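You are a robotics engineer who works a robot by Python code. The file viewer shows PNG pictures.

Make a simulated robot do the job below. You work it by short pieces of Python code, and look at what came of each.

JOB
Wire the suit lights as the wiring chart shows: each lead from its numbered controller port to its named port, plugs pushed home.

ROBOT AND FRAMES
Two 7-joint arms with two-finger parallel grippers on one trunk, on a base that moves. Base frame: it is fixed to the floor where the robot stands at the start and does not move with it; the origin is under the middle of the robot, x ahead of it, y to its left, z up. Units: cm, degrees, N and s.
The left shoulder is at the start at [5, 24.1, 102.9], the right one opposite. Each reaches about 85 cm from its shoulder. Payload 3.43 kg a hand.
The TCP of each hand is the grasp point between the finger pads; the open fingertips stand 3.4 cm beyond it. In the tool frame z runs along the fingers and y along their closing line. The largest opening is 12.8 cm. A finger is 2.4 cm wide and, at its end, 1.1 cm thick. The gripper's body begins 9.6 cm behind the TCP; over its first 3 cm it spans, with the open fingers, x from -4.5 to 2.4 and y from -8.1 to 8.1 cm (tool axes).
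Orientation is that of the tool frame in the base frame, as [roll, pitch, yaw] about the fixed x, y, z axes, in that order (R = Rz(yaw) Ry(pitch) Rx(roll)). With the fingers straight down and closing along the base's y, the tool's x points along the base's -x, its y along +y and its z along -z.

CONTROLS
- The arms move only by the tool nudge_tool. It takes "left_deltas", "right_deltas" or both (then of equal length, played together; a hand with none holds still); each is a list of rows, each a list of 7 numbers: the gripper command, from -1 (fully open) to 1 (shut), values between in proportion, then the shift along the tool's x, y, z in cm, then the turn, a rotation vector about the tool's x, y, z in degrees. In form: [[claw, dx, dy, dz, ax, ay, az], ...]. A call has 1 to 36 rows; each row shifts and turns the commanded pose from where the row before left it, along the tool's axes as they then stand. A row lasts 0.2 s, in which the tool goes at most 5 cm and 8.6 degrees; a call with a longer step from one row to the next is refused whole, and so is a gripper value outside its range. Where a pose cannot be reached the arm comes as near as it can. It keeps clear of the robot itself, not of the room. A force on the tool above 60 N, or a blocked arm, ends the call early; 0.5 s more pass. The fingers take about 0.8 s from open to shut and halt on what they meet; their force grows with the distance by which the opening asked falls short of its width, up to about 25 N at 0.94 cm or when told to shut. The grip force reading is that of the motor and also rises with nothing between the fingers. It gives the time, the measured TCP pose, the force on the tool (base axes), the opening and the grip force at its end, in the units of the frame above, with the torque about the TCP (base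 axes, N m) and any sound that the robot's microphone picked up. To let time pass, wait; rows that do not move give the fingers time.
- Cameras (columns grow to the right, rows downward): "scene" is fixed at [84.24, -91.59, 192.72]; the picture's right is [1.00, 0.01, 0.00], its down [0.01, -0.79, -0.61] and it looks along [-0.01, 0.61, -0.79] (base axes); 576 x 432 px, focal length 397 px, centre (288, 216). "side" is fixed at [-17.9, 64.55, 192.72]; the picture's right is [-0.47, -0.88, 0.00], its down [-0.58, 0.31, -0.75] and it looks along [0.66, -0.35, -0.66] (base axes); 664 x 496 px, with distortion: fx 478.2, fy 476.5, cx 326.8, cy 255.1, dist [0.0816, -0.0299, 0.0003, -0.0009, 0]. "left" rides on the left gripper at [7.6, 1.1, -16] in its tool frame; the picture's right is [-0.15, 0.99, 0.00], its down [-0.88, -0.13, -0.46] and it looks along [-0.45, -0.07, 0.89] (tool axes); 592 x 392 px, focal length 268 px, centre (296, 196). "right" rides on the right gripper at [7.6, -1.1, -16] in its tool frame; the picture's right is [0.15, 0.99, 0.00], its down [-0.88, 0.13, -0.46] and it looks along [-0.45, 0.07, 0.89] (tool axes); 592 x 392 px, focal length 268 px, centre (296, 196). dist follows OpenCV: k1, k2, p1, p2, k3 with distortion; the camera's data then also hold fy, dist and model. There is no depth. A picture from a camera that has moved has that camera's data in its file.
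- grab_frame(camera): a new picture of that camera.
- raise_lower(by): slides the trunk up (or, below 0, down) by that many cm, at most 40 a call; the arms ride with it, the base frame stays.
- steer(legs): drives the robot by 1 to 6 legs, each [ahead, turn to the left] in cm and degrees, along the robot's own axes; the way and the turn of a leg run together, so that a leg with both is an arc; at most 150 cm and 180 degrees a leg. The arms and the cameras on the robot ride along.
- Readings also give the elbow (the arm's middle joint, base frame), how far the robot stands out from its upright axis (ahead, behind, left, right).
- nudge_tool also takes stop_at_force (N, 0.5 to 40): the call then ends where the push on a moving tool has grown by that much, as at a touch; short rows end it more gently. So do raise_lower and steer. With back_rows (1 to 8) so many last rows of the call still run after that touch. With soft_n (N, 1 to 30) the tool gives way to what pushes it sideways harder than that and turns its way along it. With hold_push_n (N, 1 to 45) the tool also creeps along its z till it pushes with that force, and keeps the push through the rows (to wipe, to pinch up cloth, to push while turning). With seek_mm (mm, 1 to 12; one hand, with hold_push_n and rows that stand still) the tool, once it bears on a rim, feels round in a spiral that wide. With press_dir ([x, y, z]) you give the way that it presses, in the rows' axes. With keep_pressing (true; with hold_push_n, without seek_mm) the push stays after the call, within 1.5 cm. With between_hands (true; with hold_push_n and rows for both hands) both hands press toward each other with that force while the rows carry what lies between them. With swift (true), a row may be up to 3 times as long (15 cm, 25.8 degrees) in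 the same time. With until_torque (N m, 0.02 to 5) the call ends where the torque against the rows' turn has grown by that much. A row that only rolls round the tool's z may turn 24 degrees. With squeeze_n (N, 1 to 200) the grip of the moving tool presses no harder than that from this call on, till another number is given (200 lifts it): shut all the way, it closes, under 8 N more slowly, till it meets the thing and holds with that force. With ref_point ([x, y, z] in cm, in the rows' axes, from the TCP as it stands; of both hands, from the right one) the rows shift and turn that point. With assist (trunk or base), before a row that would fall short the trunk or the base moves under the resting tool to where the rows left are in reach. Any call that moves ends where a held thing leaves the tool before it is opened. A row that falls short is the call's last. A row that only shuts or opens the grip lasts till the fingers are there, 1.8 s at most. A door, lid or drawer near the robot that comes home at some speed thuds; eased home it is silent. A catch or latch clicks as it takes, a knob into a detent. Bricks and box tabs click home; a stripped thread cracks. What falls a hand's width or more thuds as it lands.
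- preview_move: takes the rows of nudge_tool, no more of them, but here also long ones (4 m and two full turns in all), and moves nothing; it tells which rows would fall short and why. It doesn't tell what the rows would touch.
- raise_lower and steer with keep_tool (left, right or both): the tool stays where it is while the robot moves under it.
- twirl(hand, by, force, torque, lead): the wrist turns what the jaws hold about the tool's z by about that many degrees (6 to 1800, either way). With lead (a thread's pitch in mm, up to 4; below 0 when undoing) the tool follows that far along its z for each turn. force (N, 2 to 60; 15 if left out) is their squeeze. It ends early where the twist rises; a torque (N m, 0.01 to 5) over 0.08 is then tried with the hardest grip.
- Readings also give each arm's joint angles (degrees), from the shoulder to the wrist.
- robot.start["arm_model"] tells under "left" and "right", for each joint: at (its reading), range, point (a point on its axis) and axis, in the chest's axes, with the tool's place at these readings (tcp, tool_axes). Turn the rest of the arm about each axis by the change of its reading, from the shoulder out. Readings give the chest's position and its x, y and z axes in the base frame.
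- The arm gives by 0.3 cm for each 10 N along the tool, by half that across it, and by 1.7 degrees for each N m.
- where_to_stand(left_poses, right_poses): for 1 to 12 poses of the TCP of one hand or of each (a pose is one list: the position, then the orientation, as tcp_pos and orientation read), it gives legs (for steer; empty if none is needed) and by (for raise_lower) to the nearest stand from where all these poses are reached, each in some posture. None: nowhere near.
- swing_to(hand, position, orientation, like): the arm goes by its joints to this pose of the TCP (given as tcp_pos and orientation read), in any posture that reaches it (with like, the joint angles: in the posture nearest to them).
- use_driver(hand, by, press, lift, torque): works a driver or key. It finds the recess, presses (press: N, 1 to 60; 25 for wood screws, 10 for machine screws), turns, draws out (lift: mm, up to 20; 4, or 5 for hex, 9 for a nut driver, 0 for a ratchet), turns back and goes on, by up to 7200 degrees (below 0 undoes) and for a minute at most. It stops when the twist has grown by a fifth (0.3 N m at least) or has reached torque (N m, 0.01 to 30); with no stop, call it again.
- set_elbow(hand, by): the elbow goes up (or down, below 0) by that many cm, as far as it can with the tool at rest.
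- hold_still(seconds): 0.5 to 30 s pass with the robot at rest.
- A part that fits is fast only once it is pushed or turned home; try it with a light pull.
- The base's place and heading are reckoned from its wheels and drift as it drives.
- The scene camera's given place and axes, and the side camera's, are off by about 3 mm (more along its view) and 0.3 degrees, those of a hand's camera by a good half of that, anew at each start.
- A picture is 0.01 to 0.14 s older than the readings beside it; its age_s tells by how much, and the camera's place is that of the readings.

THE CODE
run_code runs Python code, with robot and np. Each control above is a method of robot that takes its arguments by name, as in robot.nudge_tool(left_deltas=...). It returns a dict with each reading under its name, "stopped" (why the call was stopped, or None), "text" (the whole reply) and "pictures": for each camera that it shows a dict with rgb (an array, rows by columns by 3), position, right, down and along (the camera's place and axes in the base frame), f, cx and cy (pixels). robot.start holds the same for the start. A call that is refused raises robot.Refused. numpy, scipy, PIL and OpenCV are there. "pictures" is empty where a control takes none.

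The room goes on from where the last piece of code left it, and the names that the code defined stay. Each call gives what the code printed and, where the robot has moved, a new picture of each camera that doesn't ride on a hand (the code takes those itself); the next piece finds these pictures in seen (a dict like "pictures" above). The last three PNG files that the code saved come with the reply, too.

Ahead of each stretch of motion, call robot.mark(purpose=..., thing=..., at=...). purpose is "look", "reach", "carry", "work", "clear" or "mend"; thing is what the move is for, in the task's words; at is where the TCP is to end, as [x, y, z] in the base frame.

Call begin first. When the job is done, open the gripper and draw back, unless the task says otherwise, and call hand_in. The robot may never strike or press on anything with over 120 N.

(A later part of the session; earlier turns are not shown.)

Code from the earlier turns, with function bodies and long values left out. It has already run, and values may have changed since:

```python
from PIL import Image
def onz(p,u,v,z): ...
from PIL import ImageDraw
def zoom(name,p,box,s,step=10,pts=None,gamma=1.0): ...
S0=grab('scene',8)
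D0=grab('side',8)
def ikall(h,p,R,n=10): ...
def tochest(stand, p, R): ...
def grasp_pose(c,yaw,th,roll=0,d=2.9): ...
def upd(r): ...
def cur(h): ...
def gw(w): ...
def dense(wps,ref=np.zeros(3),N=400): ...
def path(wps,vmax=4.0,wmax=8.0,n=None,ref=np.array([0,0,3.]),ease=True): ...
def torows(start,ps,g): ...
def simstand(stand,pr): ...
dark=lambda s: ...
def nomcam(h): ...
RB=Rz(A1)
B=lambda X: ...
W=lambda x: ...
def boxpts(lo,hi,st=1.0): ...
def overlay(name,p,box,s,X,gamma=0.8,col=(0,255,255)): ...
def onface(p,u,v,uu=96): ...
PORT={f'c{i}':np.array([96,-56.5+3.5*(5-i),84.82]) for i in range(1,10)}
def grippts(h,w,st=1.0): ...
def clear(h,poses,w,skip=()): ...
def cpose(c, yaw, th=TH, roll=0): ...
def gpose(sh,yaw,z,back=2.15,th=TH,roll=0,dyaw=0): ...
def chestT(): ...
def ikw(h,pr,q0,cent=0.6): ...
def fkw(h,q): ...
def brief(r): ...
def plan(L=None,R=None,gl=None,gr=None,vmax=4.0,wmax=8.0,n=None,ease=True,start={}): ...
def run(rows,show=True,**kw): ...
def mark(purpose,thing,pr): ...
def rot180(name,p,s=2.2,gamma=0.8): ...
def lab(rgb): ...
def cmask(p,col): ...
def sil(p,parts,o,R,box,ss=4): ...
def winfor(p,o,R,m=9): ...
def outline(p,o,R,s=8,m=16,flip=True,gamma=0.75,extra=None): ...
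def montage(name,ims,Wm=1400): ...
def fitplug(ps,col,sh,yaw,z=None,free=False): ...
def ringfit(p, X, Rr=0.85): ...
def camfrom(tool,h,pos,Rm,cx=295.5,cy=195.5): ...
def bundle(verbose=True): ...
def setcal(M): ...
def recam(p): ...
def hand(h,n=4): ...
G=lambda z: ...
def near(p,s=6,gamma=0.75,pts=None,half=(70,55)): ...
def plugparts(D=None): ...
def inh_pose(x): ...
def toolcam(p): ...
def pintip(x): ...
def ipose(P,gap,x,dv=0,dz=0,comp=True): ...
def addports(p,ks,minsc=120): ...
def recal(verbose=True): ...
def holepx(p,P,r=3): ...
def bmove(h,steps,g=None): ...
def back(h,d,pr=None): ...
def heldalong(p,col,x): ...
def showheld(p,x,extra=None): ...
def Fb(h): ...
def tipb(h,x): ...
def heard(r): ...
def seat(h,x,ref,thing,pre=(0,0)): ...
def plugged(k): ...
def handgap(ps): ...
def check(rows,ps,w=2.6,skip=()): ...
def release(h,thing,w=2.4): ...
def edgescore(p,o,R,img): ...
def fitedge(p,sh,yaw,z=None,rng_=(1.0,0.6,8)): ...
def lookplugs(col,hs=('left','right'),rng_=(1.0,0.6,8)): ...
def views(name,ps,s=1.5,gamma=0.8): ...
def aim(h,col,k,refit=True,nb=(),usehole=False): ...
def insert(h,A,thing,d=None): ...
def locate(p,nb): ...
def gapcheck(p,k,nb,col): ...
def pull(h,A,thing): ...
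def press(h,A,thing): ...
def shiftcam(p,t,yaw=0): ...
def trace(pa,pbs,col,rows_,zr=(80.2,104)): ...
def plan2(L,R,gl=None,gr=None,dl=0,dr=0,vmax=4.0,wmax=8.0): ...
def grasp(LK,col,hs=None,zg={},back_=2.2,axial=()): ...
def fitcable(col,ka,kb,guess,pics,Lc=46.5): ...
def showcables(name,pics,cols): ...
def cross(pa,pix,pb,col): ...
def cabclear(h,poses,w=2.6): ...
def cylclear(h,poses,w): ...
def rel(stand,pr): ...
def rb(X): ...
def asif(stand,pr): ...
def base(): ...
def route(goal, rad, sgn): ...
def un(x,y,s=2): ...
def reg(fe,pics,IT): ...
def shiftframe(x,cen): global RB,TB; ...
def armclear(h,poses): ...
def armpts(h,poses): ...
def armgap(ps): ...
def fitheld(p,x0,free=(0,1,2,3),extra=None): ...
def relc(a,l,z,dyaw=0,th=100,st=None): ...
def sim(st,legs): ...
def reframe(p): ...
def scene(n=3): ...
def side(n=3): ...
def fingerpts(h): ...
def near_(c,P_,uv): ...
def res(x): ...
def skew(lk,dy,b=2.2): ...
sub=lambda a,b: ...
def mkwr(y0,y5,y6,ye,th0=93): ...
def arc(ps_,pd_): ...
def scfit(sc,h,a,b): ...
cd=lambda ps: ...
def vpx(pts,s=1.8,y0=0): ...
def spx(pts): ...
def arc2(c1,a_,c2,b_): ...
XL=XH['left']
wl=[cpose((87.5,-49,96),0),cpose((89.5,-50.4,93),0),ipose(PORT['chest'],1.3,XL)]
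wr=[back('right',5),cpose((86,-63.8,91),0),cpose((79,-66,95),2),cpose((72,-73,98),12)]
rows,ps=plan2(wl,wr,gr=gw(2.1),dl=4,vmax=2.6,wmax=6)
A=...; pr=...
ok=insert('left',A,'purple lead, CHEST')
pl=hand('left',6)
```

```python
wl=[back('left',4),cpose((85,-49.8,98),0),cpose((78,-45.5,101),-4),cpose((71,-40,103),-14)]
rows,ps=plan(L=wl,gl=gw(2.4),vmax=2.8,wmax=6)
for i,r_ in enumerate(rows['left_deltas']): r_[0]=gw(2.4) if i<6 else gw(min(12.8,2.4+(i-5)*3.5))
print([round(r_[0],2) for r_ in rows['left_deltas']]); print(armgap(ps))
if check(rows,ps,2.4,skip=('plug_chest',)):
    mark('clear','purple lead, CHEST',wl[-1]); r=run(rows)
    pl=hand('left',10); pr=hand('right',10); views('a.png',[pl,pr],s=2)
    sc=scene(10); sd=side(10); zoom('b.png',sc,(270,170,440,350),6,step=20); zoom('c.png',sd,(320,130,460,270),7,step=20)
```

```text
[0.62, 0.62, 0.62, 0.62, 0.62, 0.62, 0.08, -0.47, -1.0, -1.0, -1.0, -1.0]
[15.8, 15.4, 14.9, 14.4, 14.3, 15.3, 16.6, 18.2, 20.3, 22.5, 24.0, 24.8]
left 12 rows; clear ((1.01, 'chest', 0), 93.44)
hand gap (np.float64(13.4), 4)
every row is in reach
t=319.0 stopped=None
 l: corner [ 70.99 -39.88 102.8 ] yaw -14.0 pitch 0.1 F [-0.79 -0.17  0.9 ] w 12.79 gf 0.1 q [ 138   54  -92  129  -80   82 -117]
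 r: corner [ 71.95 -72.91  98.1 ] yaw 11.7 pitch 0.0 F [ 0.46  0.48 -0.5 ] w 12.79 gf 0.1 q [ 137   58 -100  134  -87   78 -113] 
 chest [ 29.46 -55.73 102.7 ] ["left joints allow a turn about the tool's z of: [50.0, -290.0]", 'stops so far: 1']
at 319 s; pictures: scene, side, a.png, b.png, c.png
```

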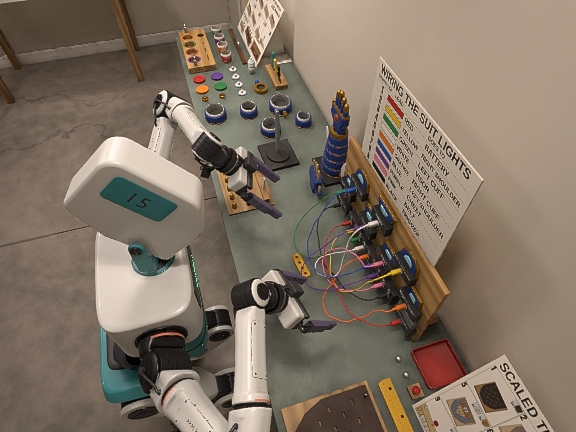

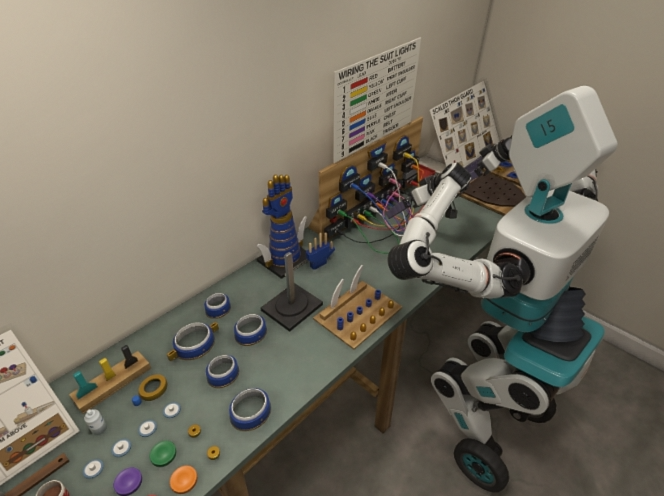

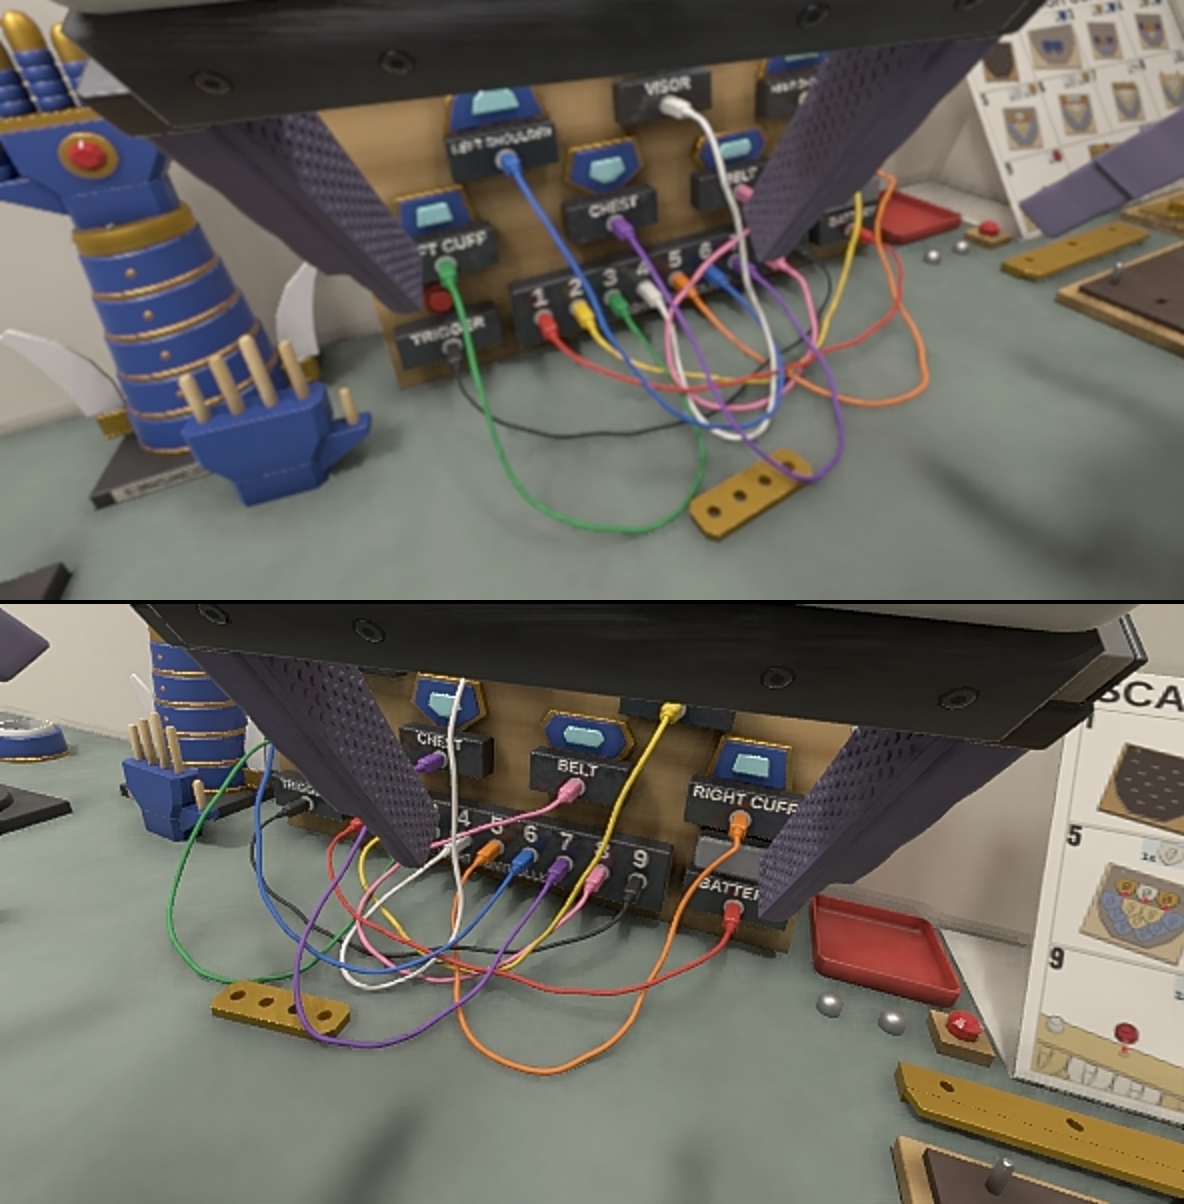

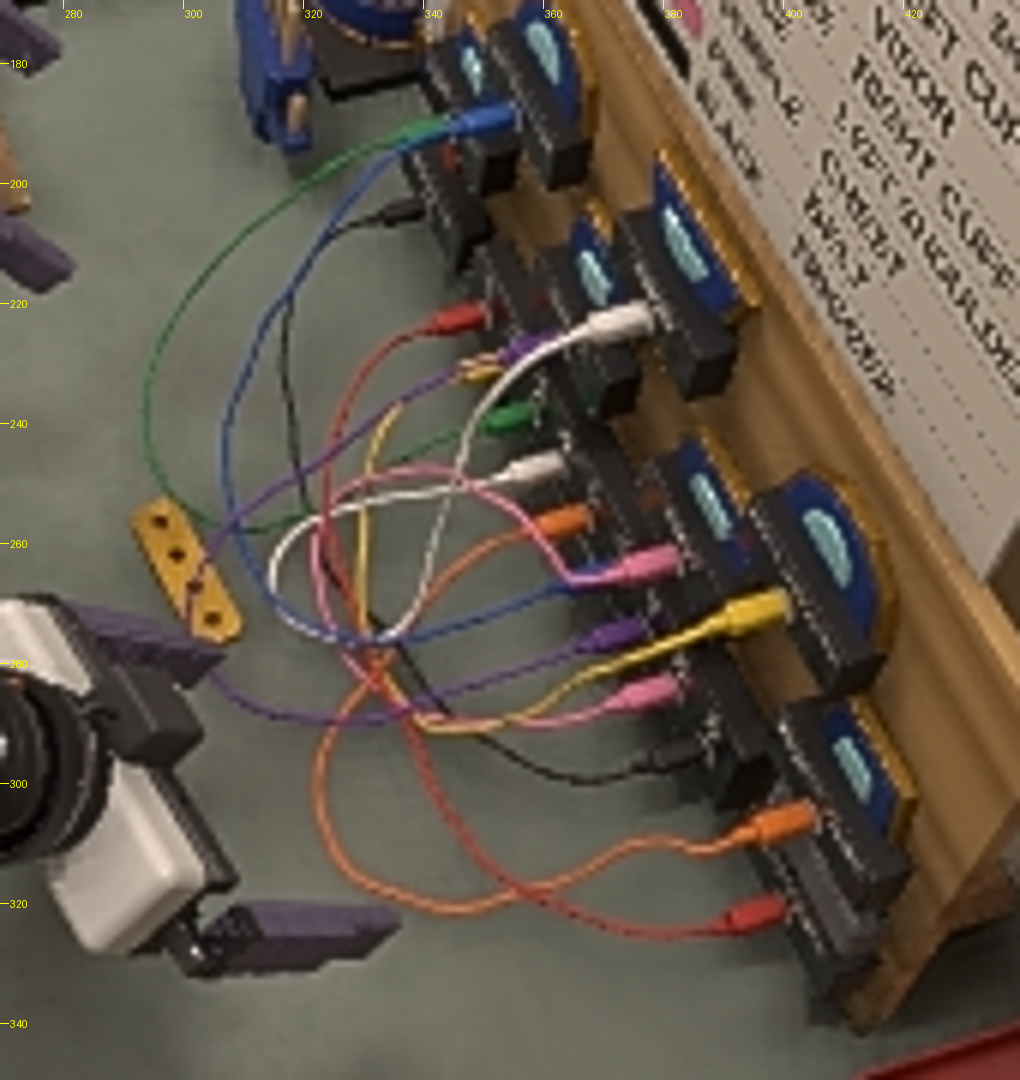

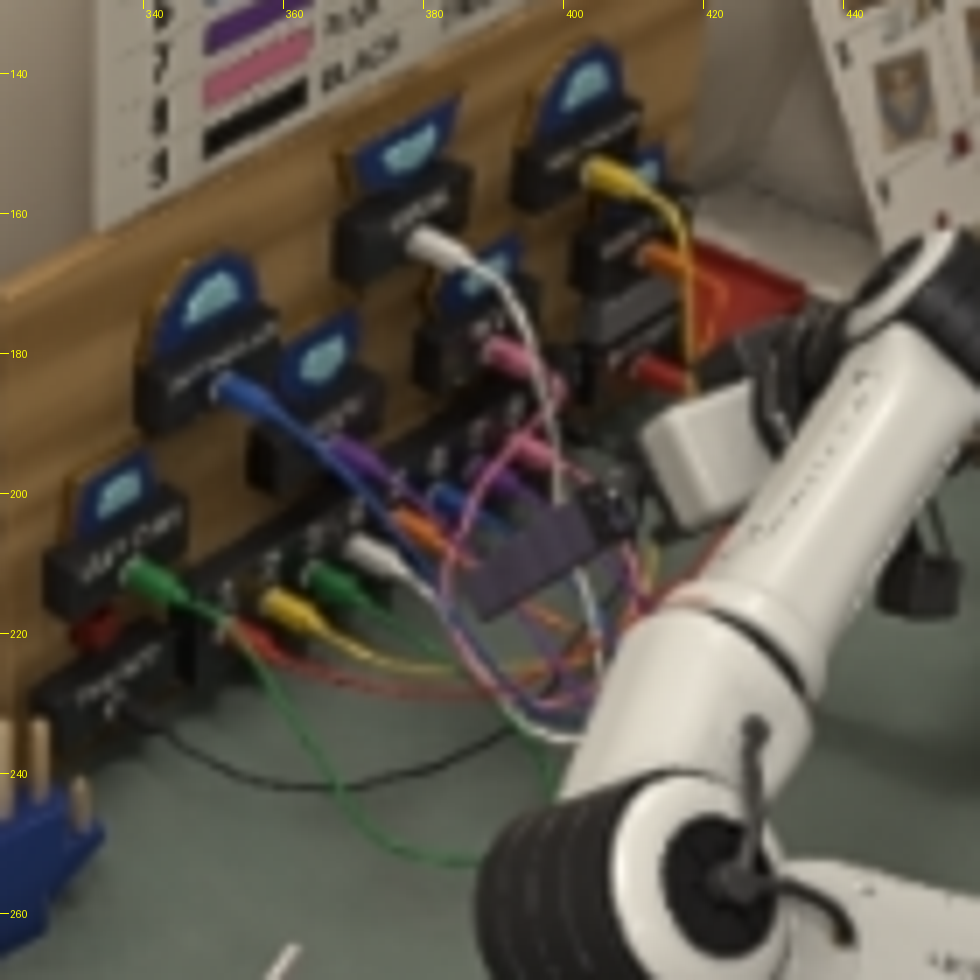

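```python
ims=[]; imgS=lab(sc['rgb'])*[1,1.5,1.5]
for k in PORT:
    ds=np.arange(-1.0,0.5,0.05)
    best=max(((edgescore(sc,W(PORT[k]+[d,dv,0]),RB,imgS),d,dv) for d in ds for dv in (-0.2,-0.1,0,0.1,0.2)))
    print(k,round(best[1],2),end=' | ')
    im=outline(sc,W(PORT[k]),RB,s=9,m=5,flip=False); ImageDraw.Draw(im).text((3,3),k,fill=(255,255,0)); ims.append(im)
montage('a.png',ims)
a=S0['rgb'].astype(float); b=sc['rgb'].astype(float)
montage('b.png',[Image.fromarray(x['rgb']).crop((170,10,480,432)).resize((620,844),Image.BICUBIC) for x in (S0,sc)],Wm=1300)
montage('c.png',[Image.fromarray(x['rgb']).crop((0,130,560,496)).resize((1008,659),Image.BICUBIC) for x in (D0,sd)],Wm=1020)
h0=[B(onz(sc,*p_,80.8)) for p_ in ((298,256),(304.5,273))]; h1=[B(onz(sc,*p_,80.8)) for p_ in ((295.7,256),(304.3,272))]
print('\nplate shift',np.mean(h1,0)-np.mean(h0,0),'turn',[round(np.degrees(np.arctan2(*(h[0]-h[1])[1::-1])),1) for h in (h0,h1)])
```

```text
c1 -0.35 | c2 -0.05 | c3 -0.4 | c4 -0.15 | c5 -0.1 | c6 0.0 | c7 -0.3 | c8 -0.15 | c9 -0.35 | chest -0.6 | belt -0.2 | Lcuff 0.1 | Rcuff -0.25 | Lsh -0.35 | Rsh -0.2 | visor -0.2 | trig -0.5 | batt -0.25 | 
plate shift [-0.33  0.29  0.  ] turn [np.float64(90.0), np.float64(96.8)]
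at 319 s; pictures: a.png, b.png, c.png
```

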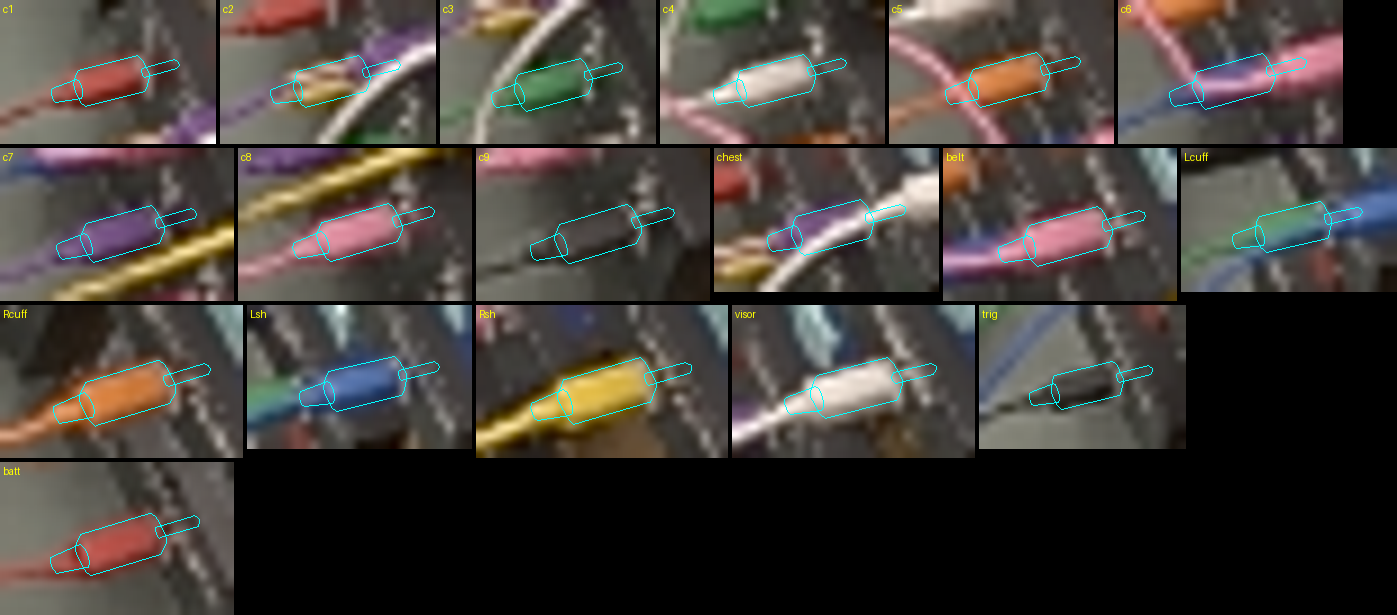

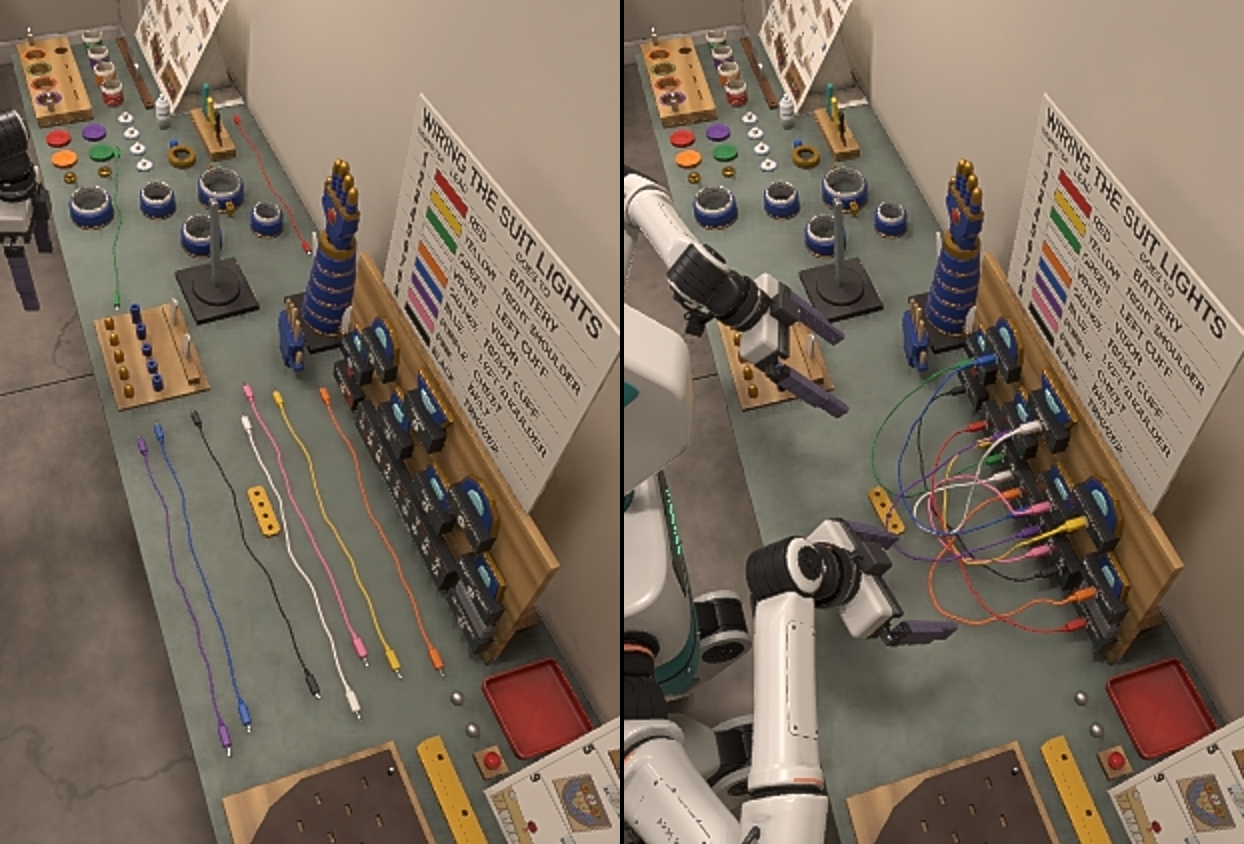

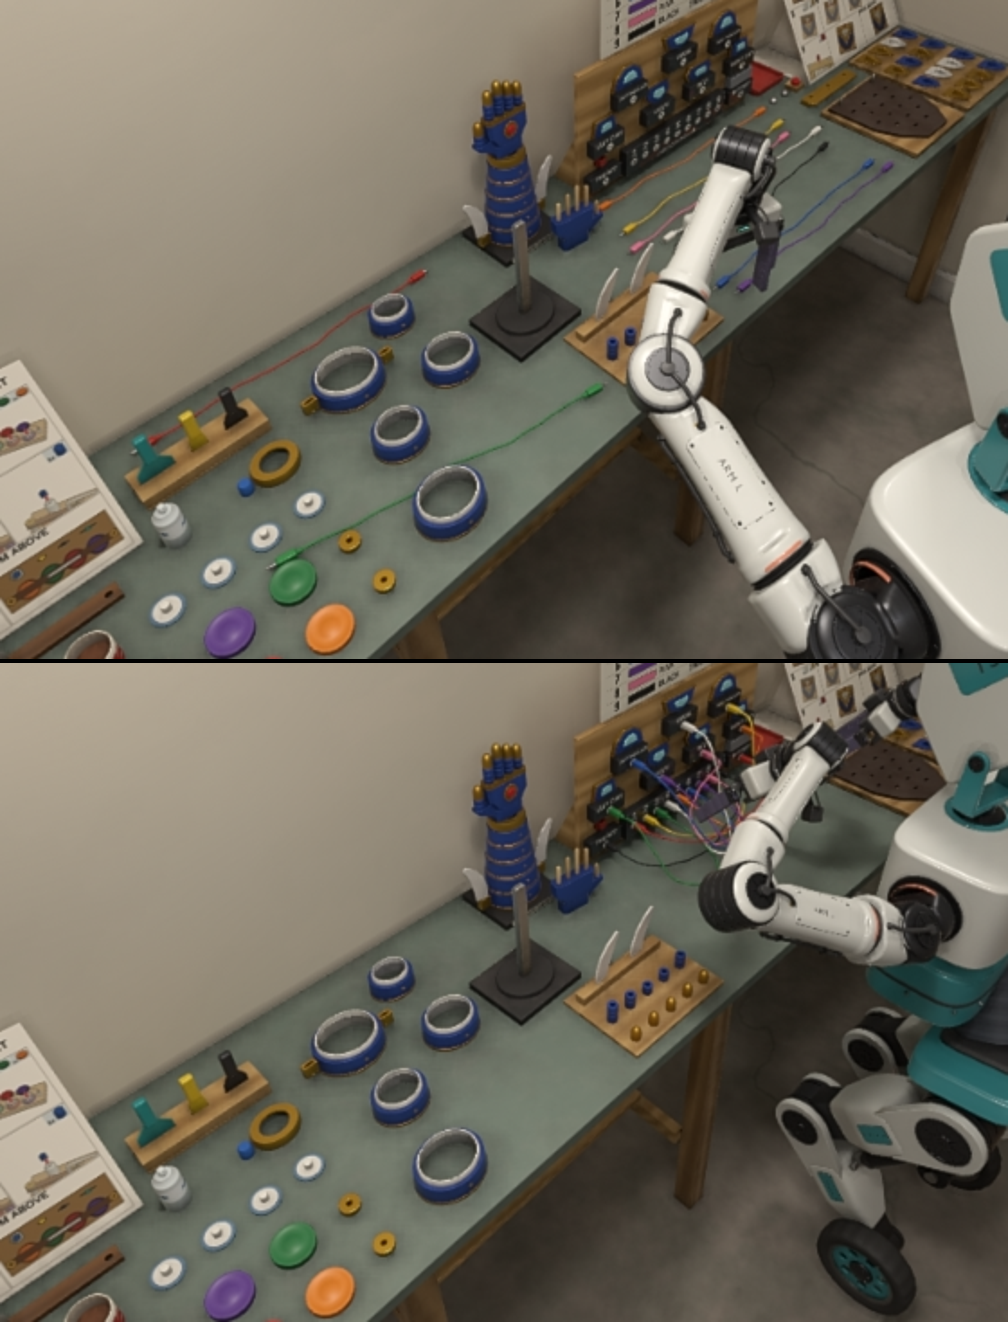

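```python
ims=[]
for nm,p,ks in (('R',pr,('chest','belt','trig','c5','c6','c7','c8','c9','batt','Rcuff')),('L',pl,('chest','Lsh','visor','Lcuff','trig','c1','c2','c3','c4','c5'))):
    for k in ks:
        im=outline(p,W(PORT[k]),RB,s=9,m=5); ImageDraw.Draw(im).text((3,3),nm+' '+k,fill=(255,255,0)); ims.append(im)
montage('a.png',ims)
ims=[]
for k in ('chest','Lsh','Lcuff','visor','belt','Rsh','c1','c2','c3','c4','trig'):
    im=outline(sd,W(PORT[k]),RB,s=12,m=5,flip=False); ImageDraw.Draw(im).text((3,3),k,fill=(255,255,0)); ims.append(im)
montage('b.png',ims)
zoom('c.png',pr,(330,190,420,245),12,step=0).rotate(180).save('c.png')
```

```text
at 319 s; pictures: a.png, b.png, c.png
```

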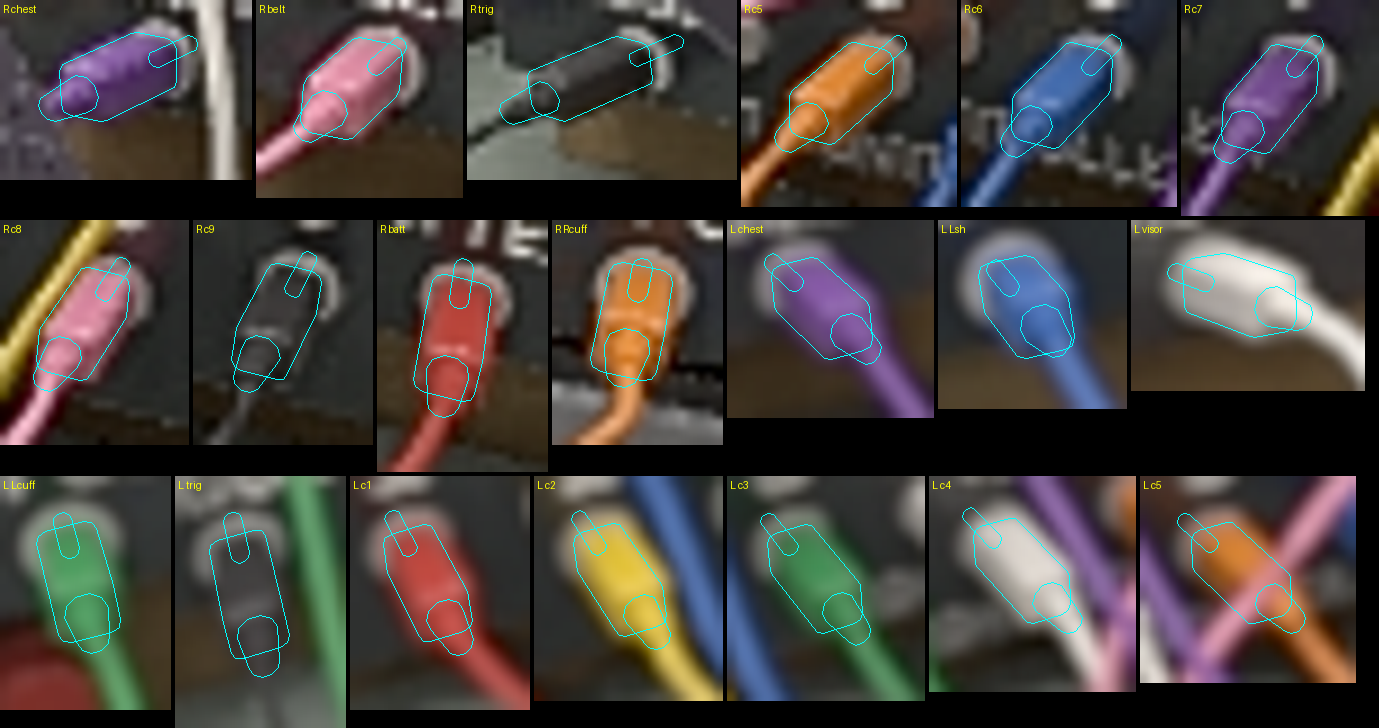

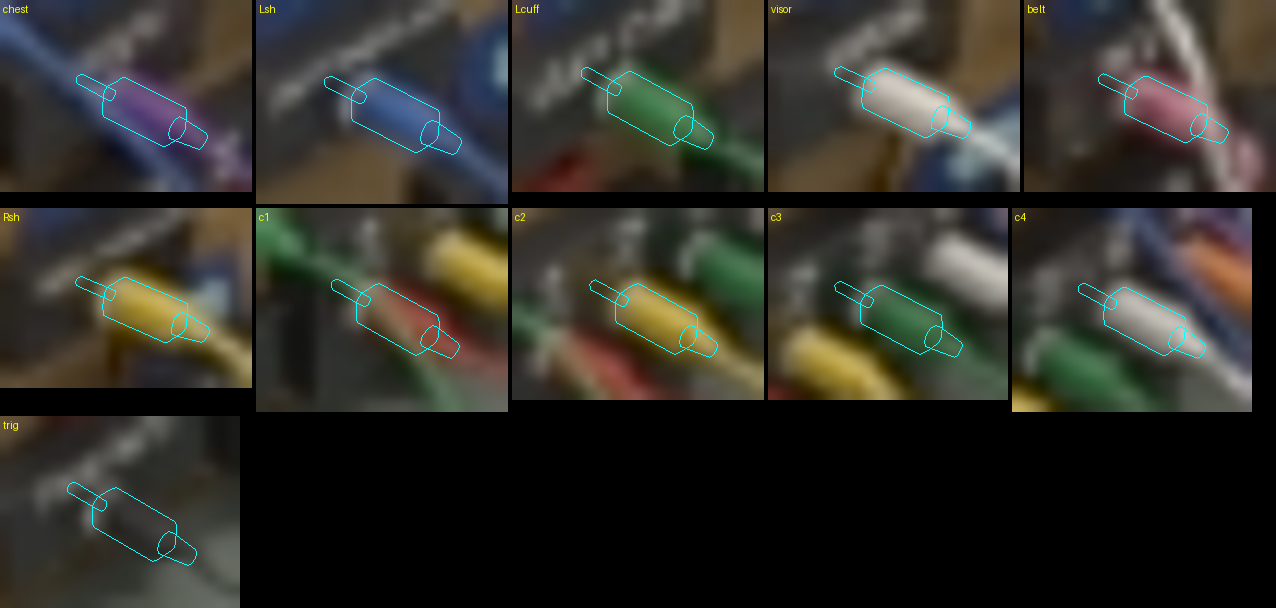

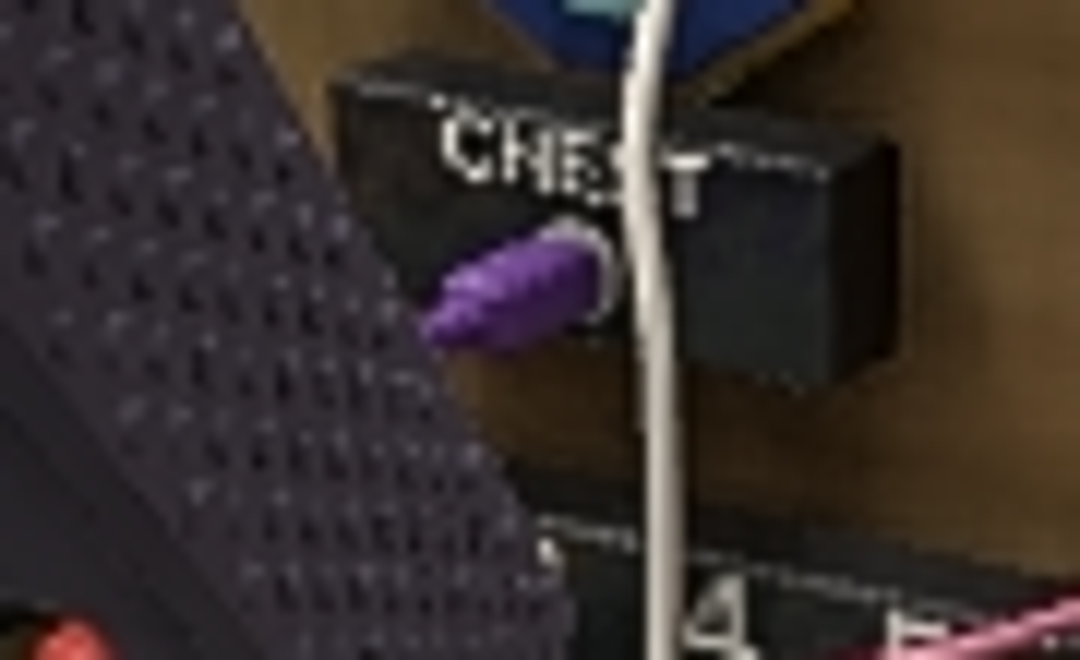

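Request:
hand_in()

```text
Handed in.
```

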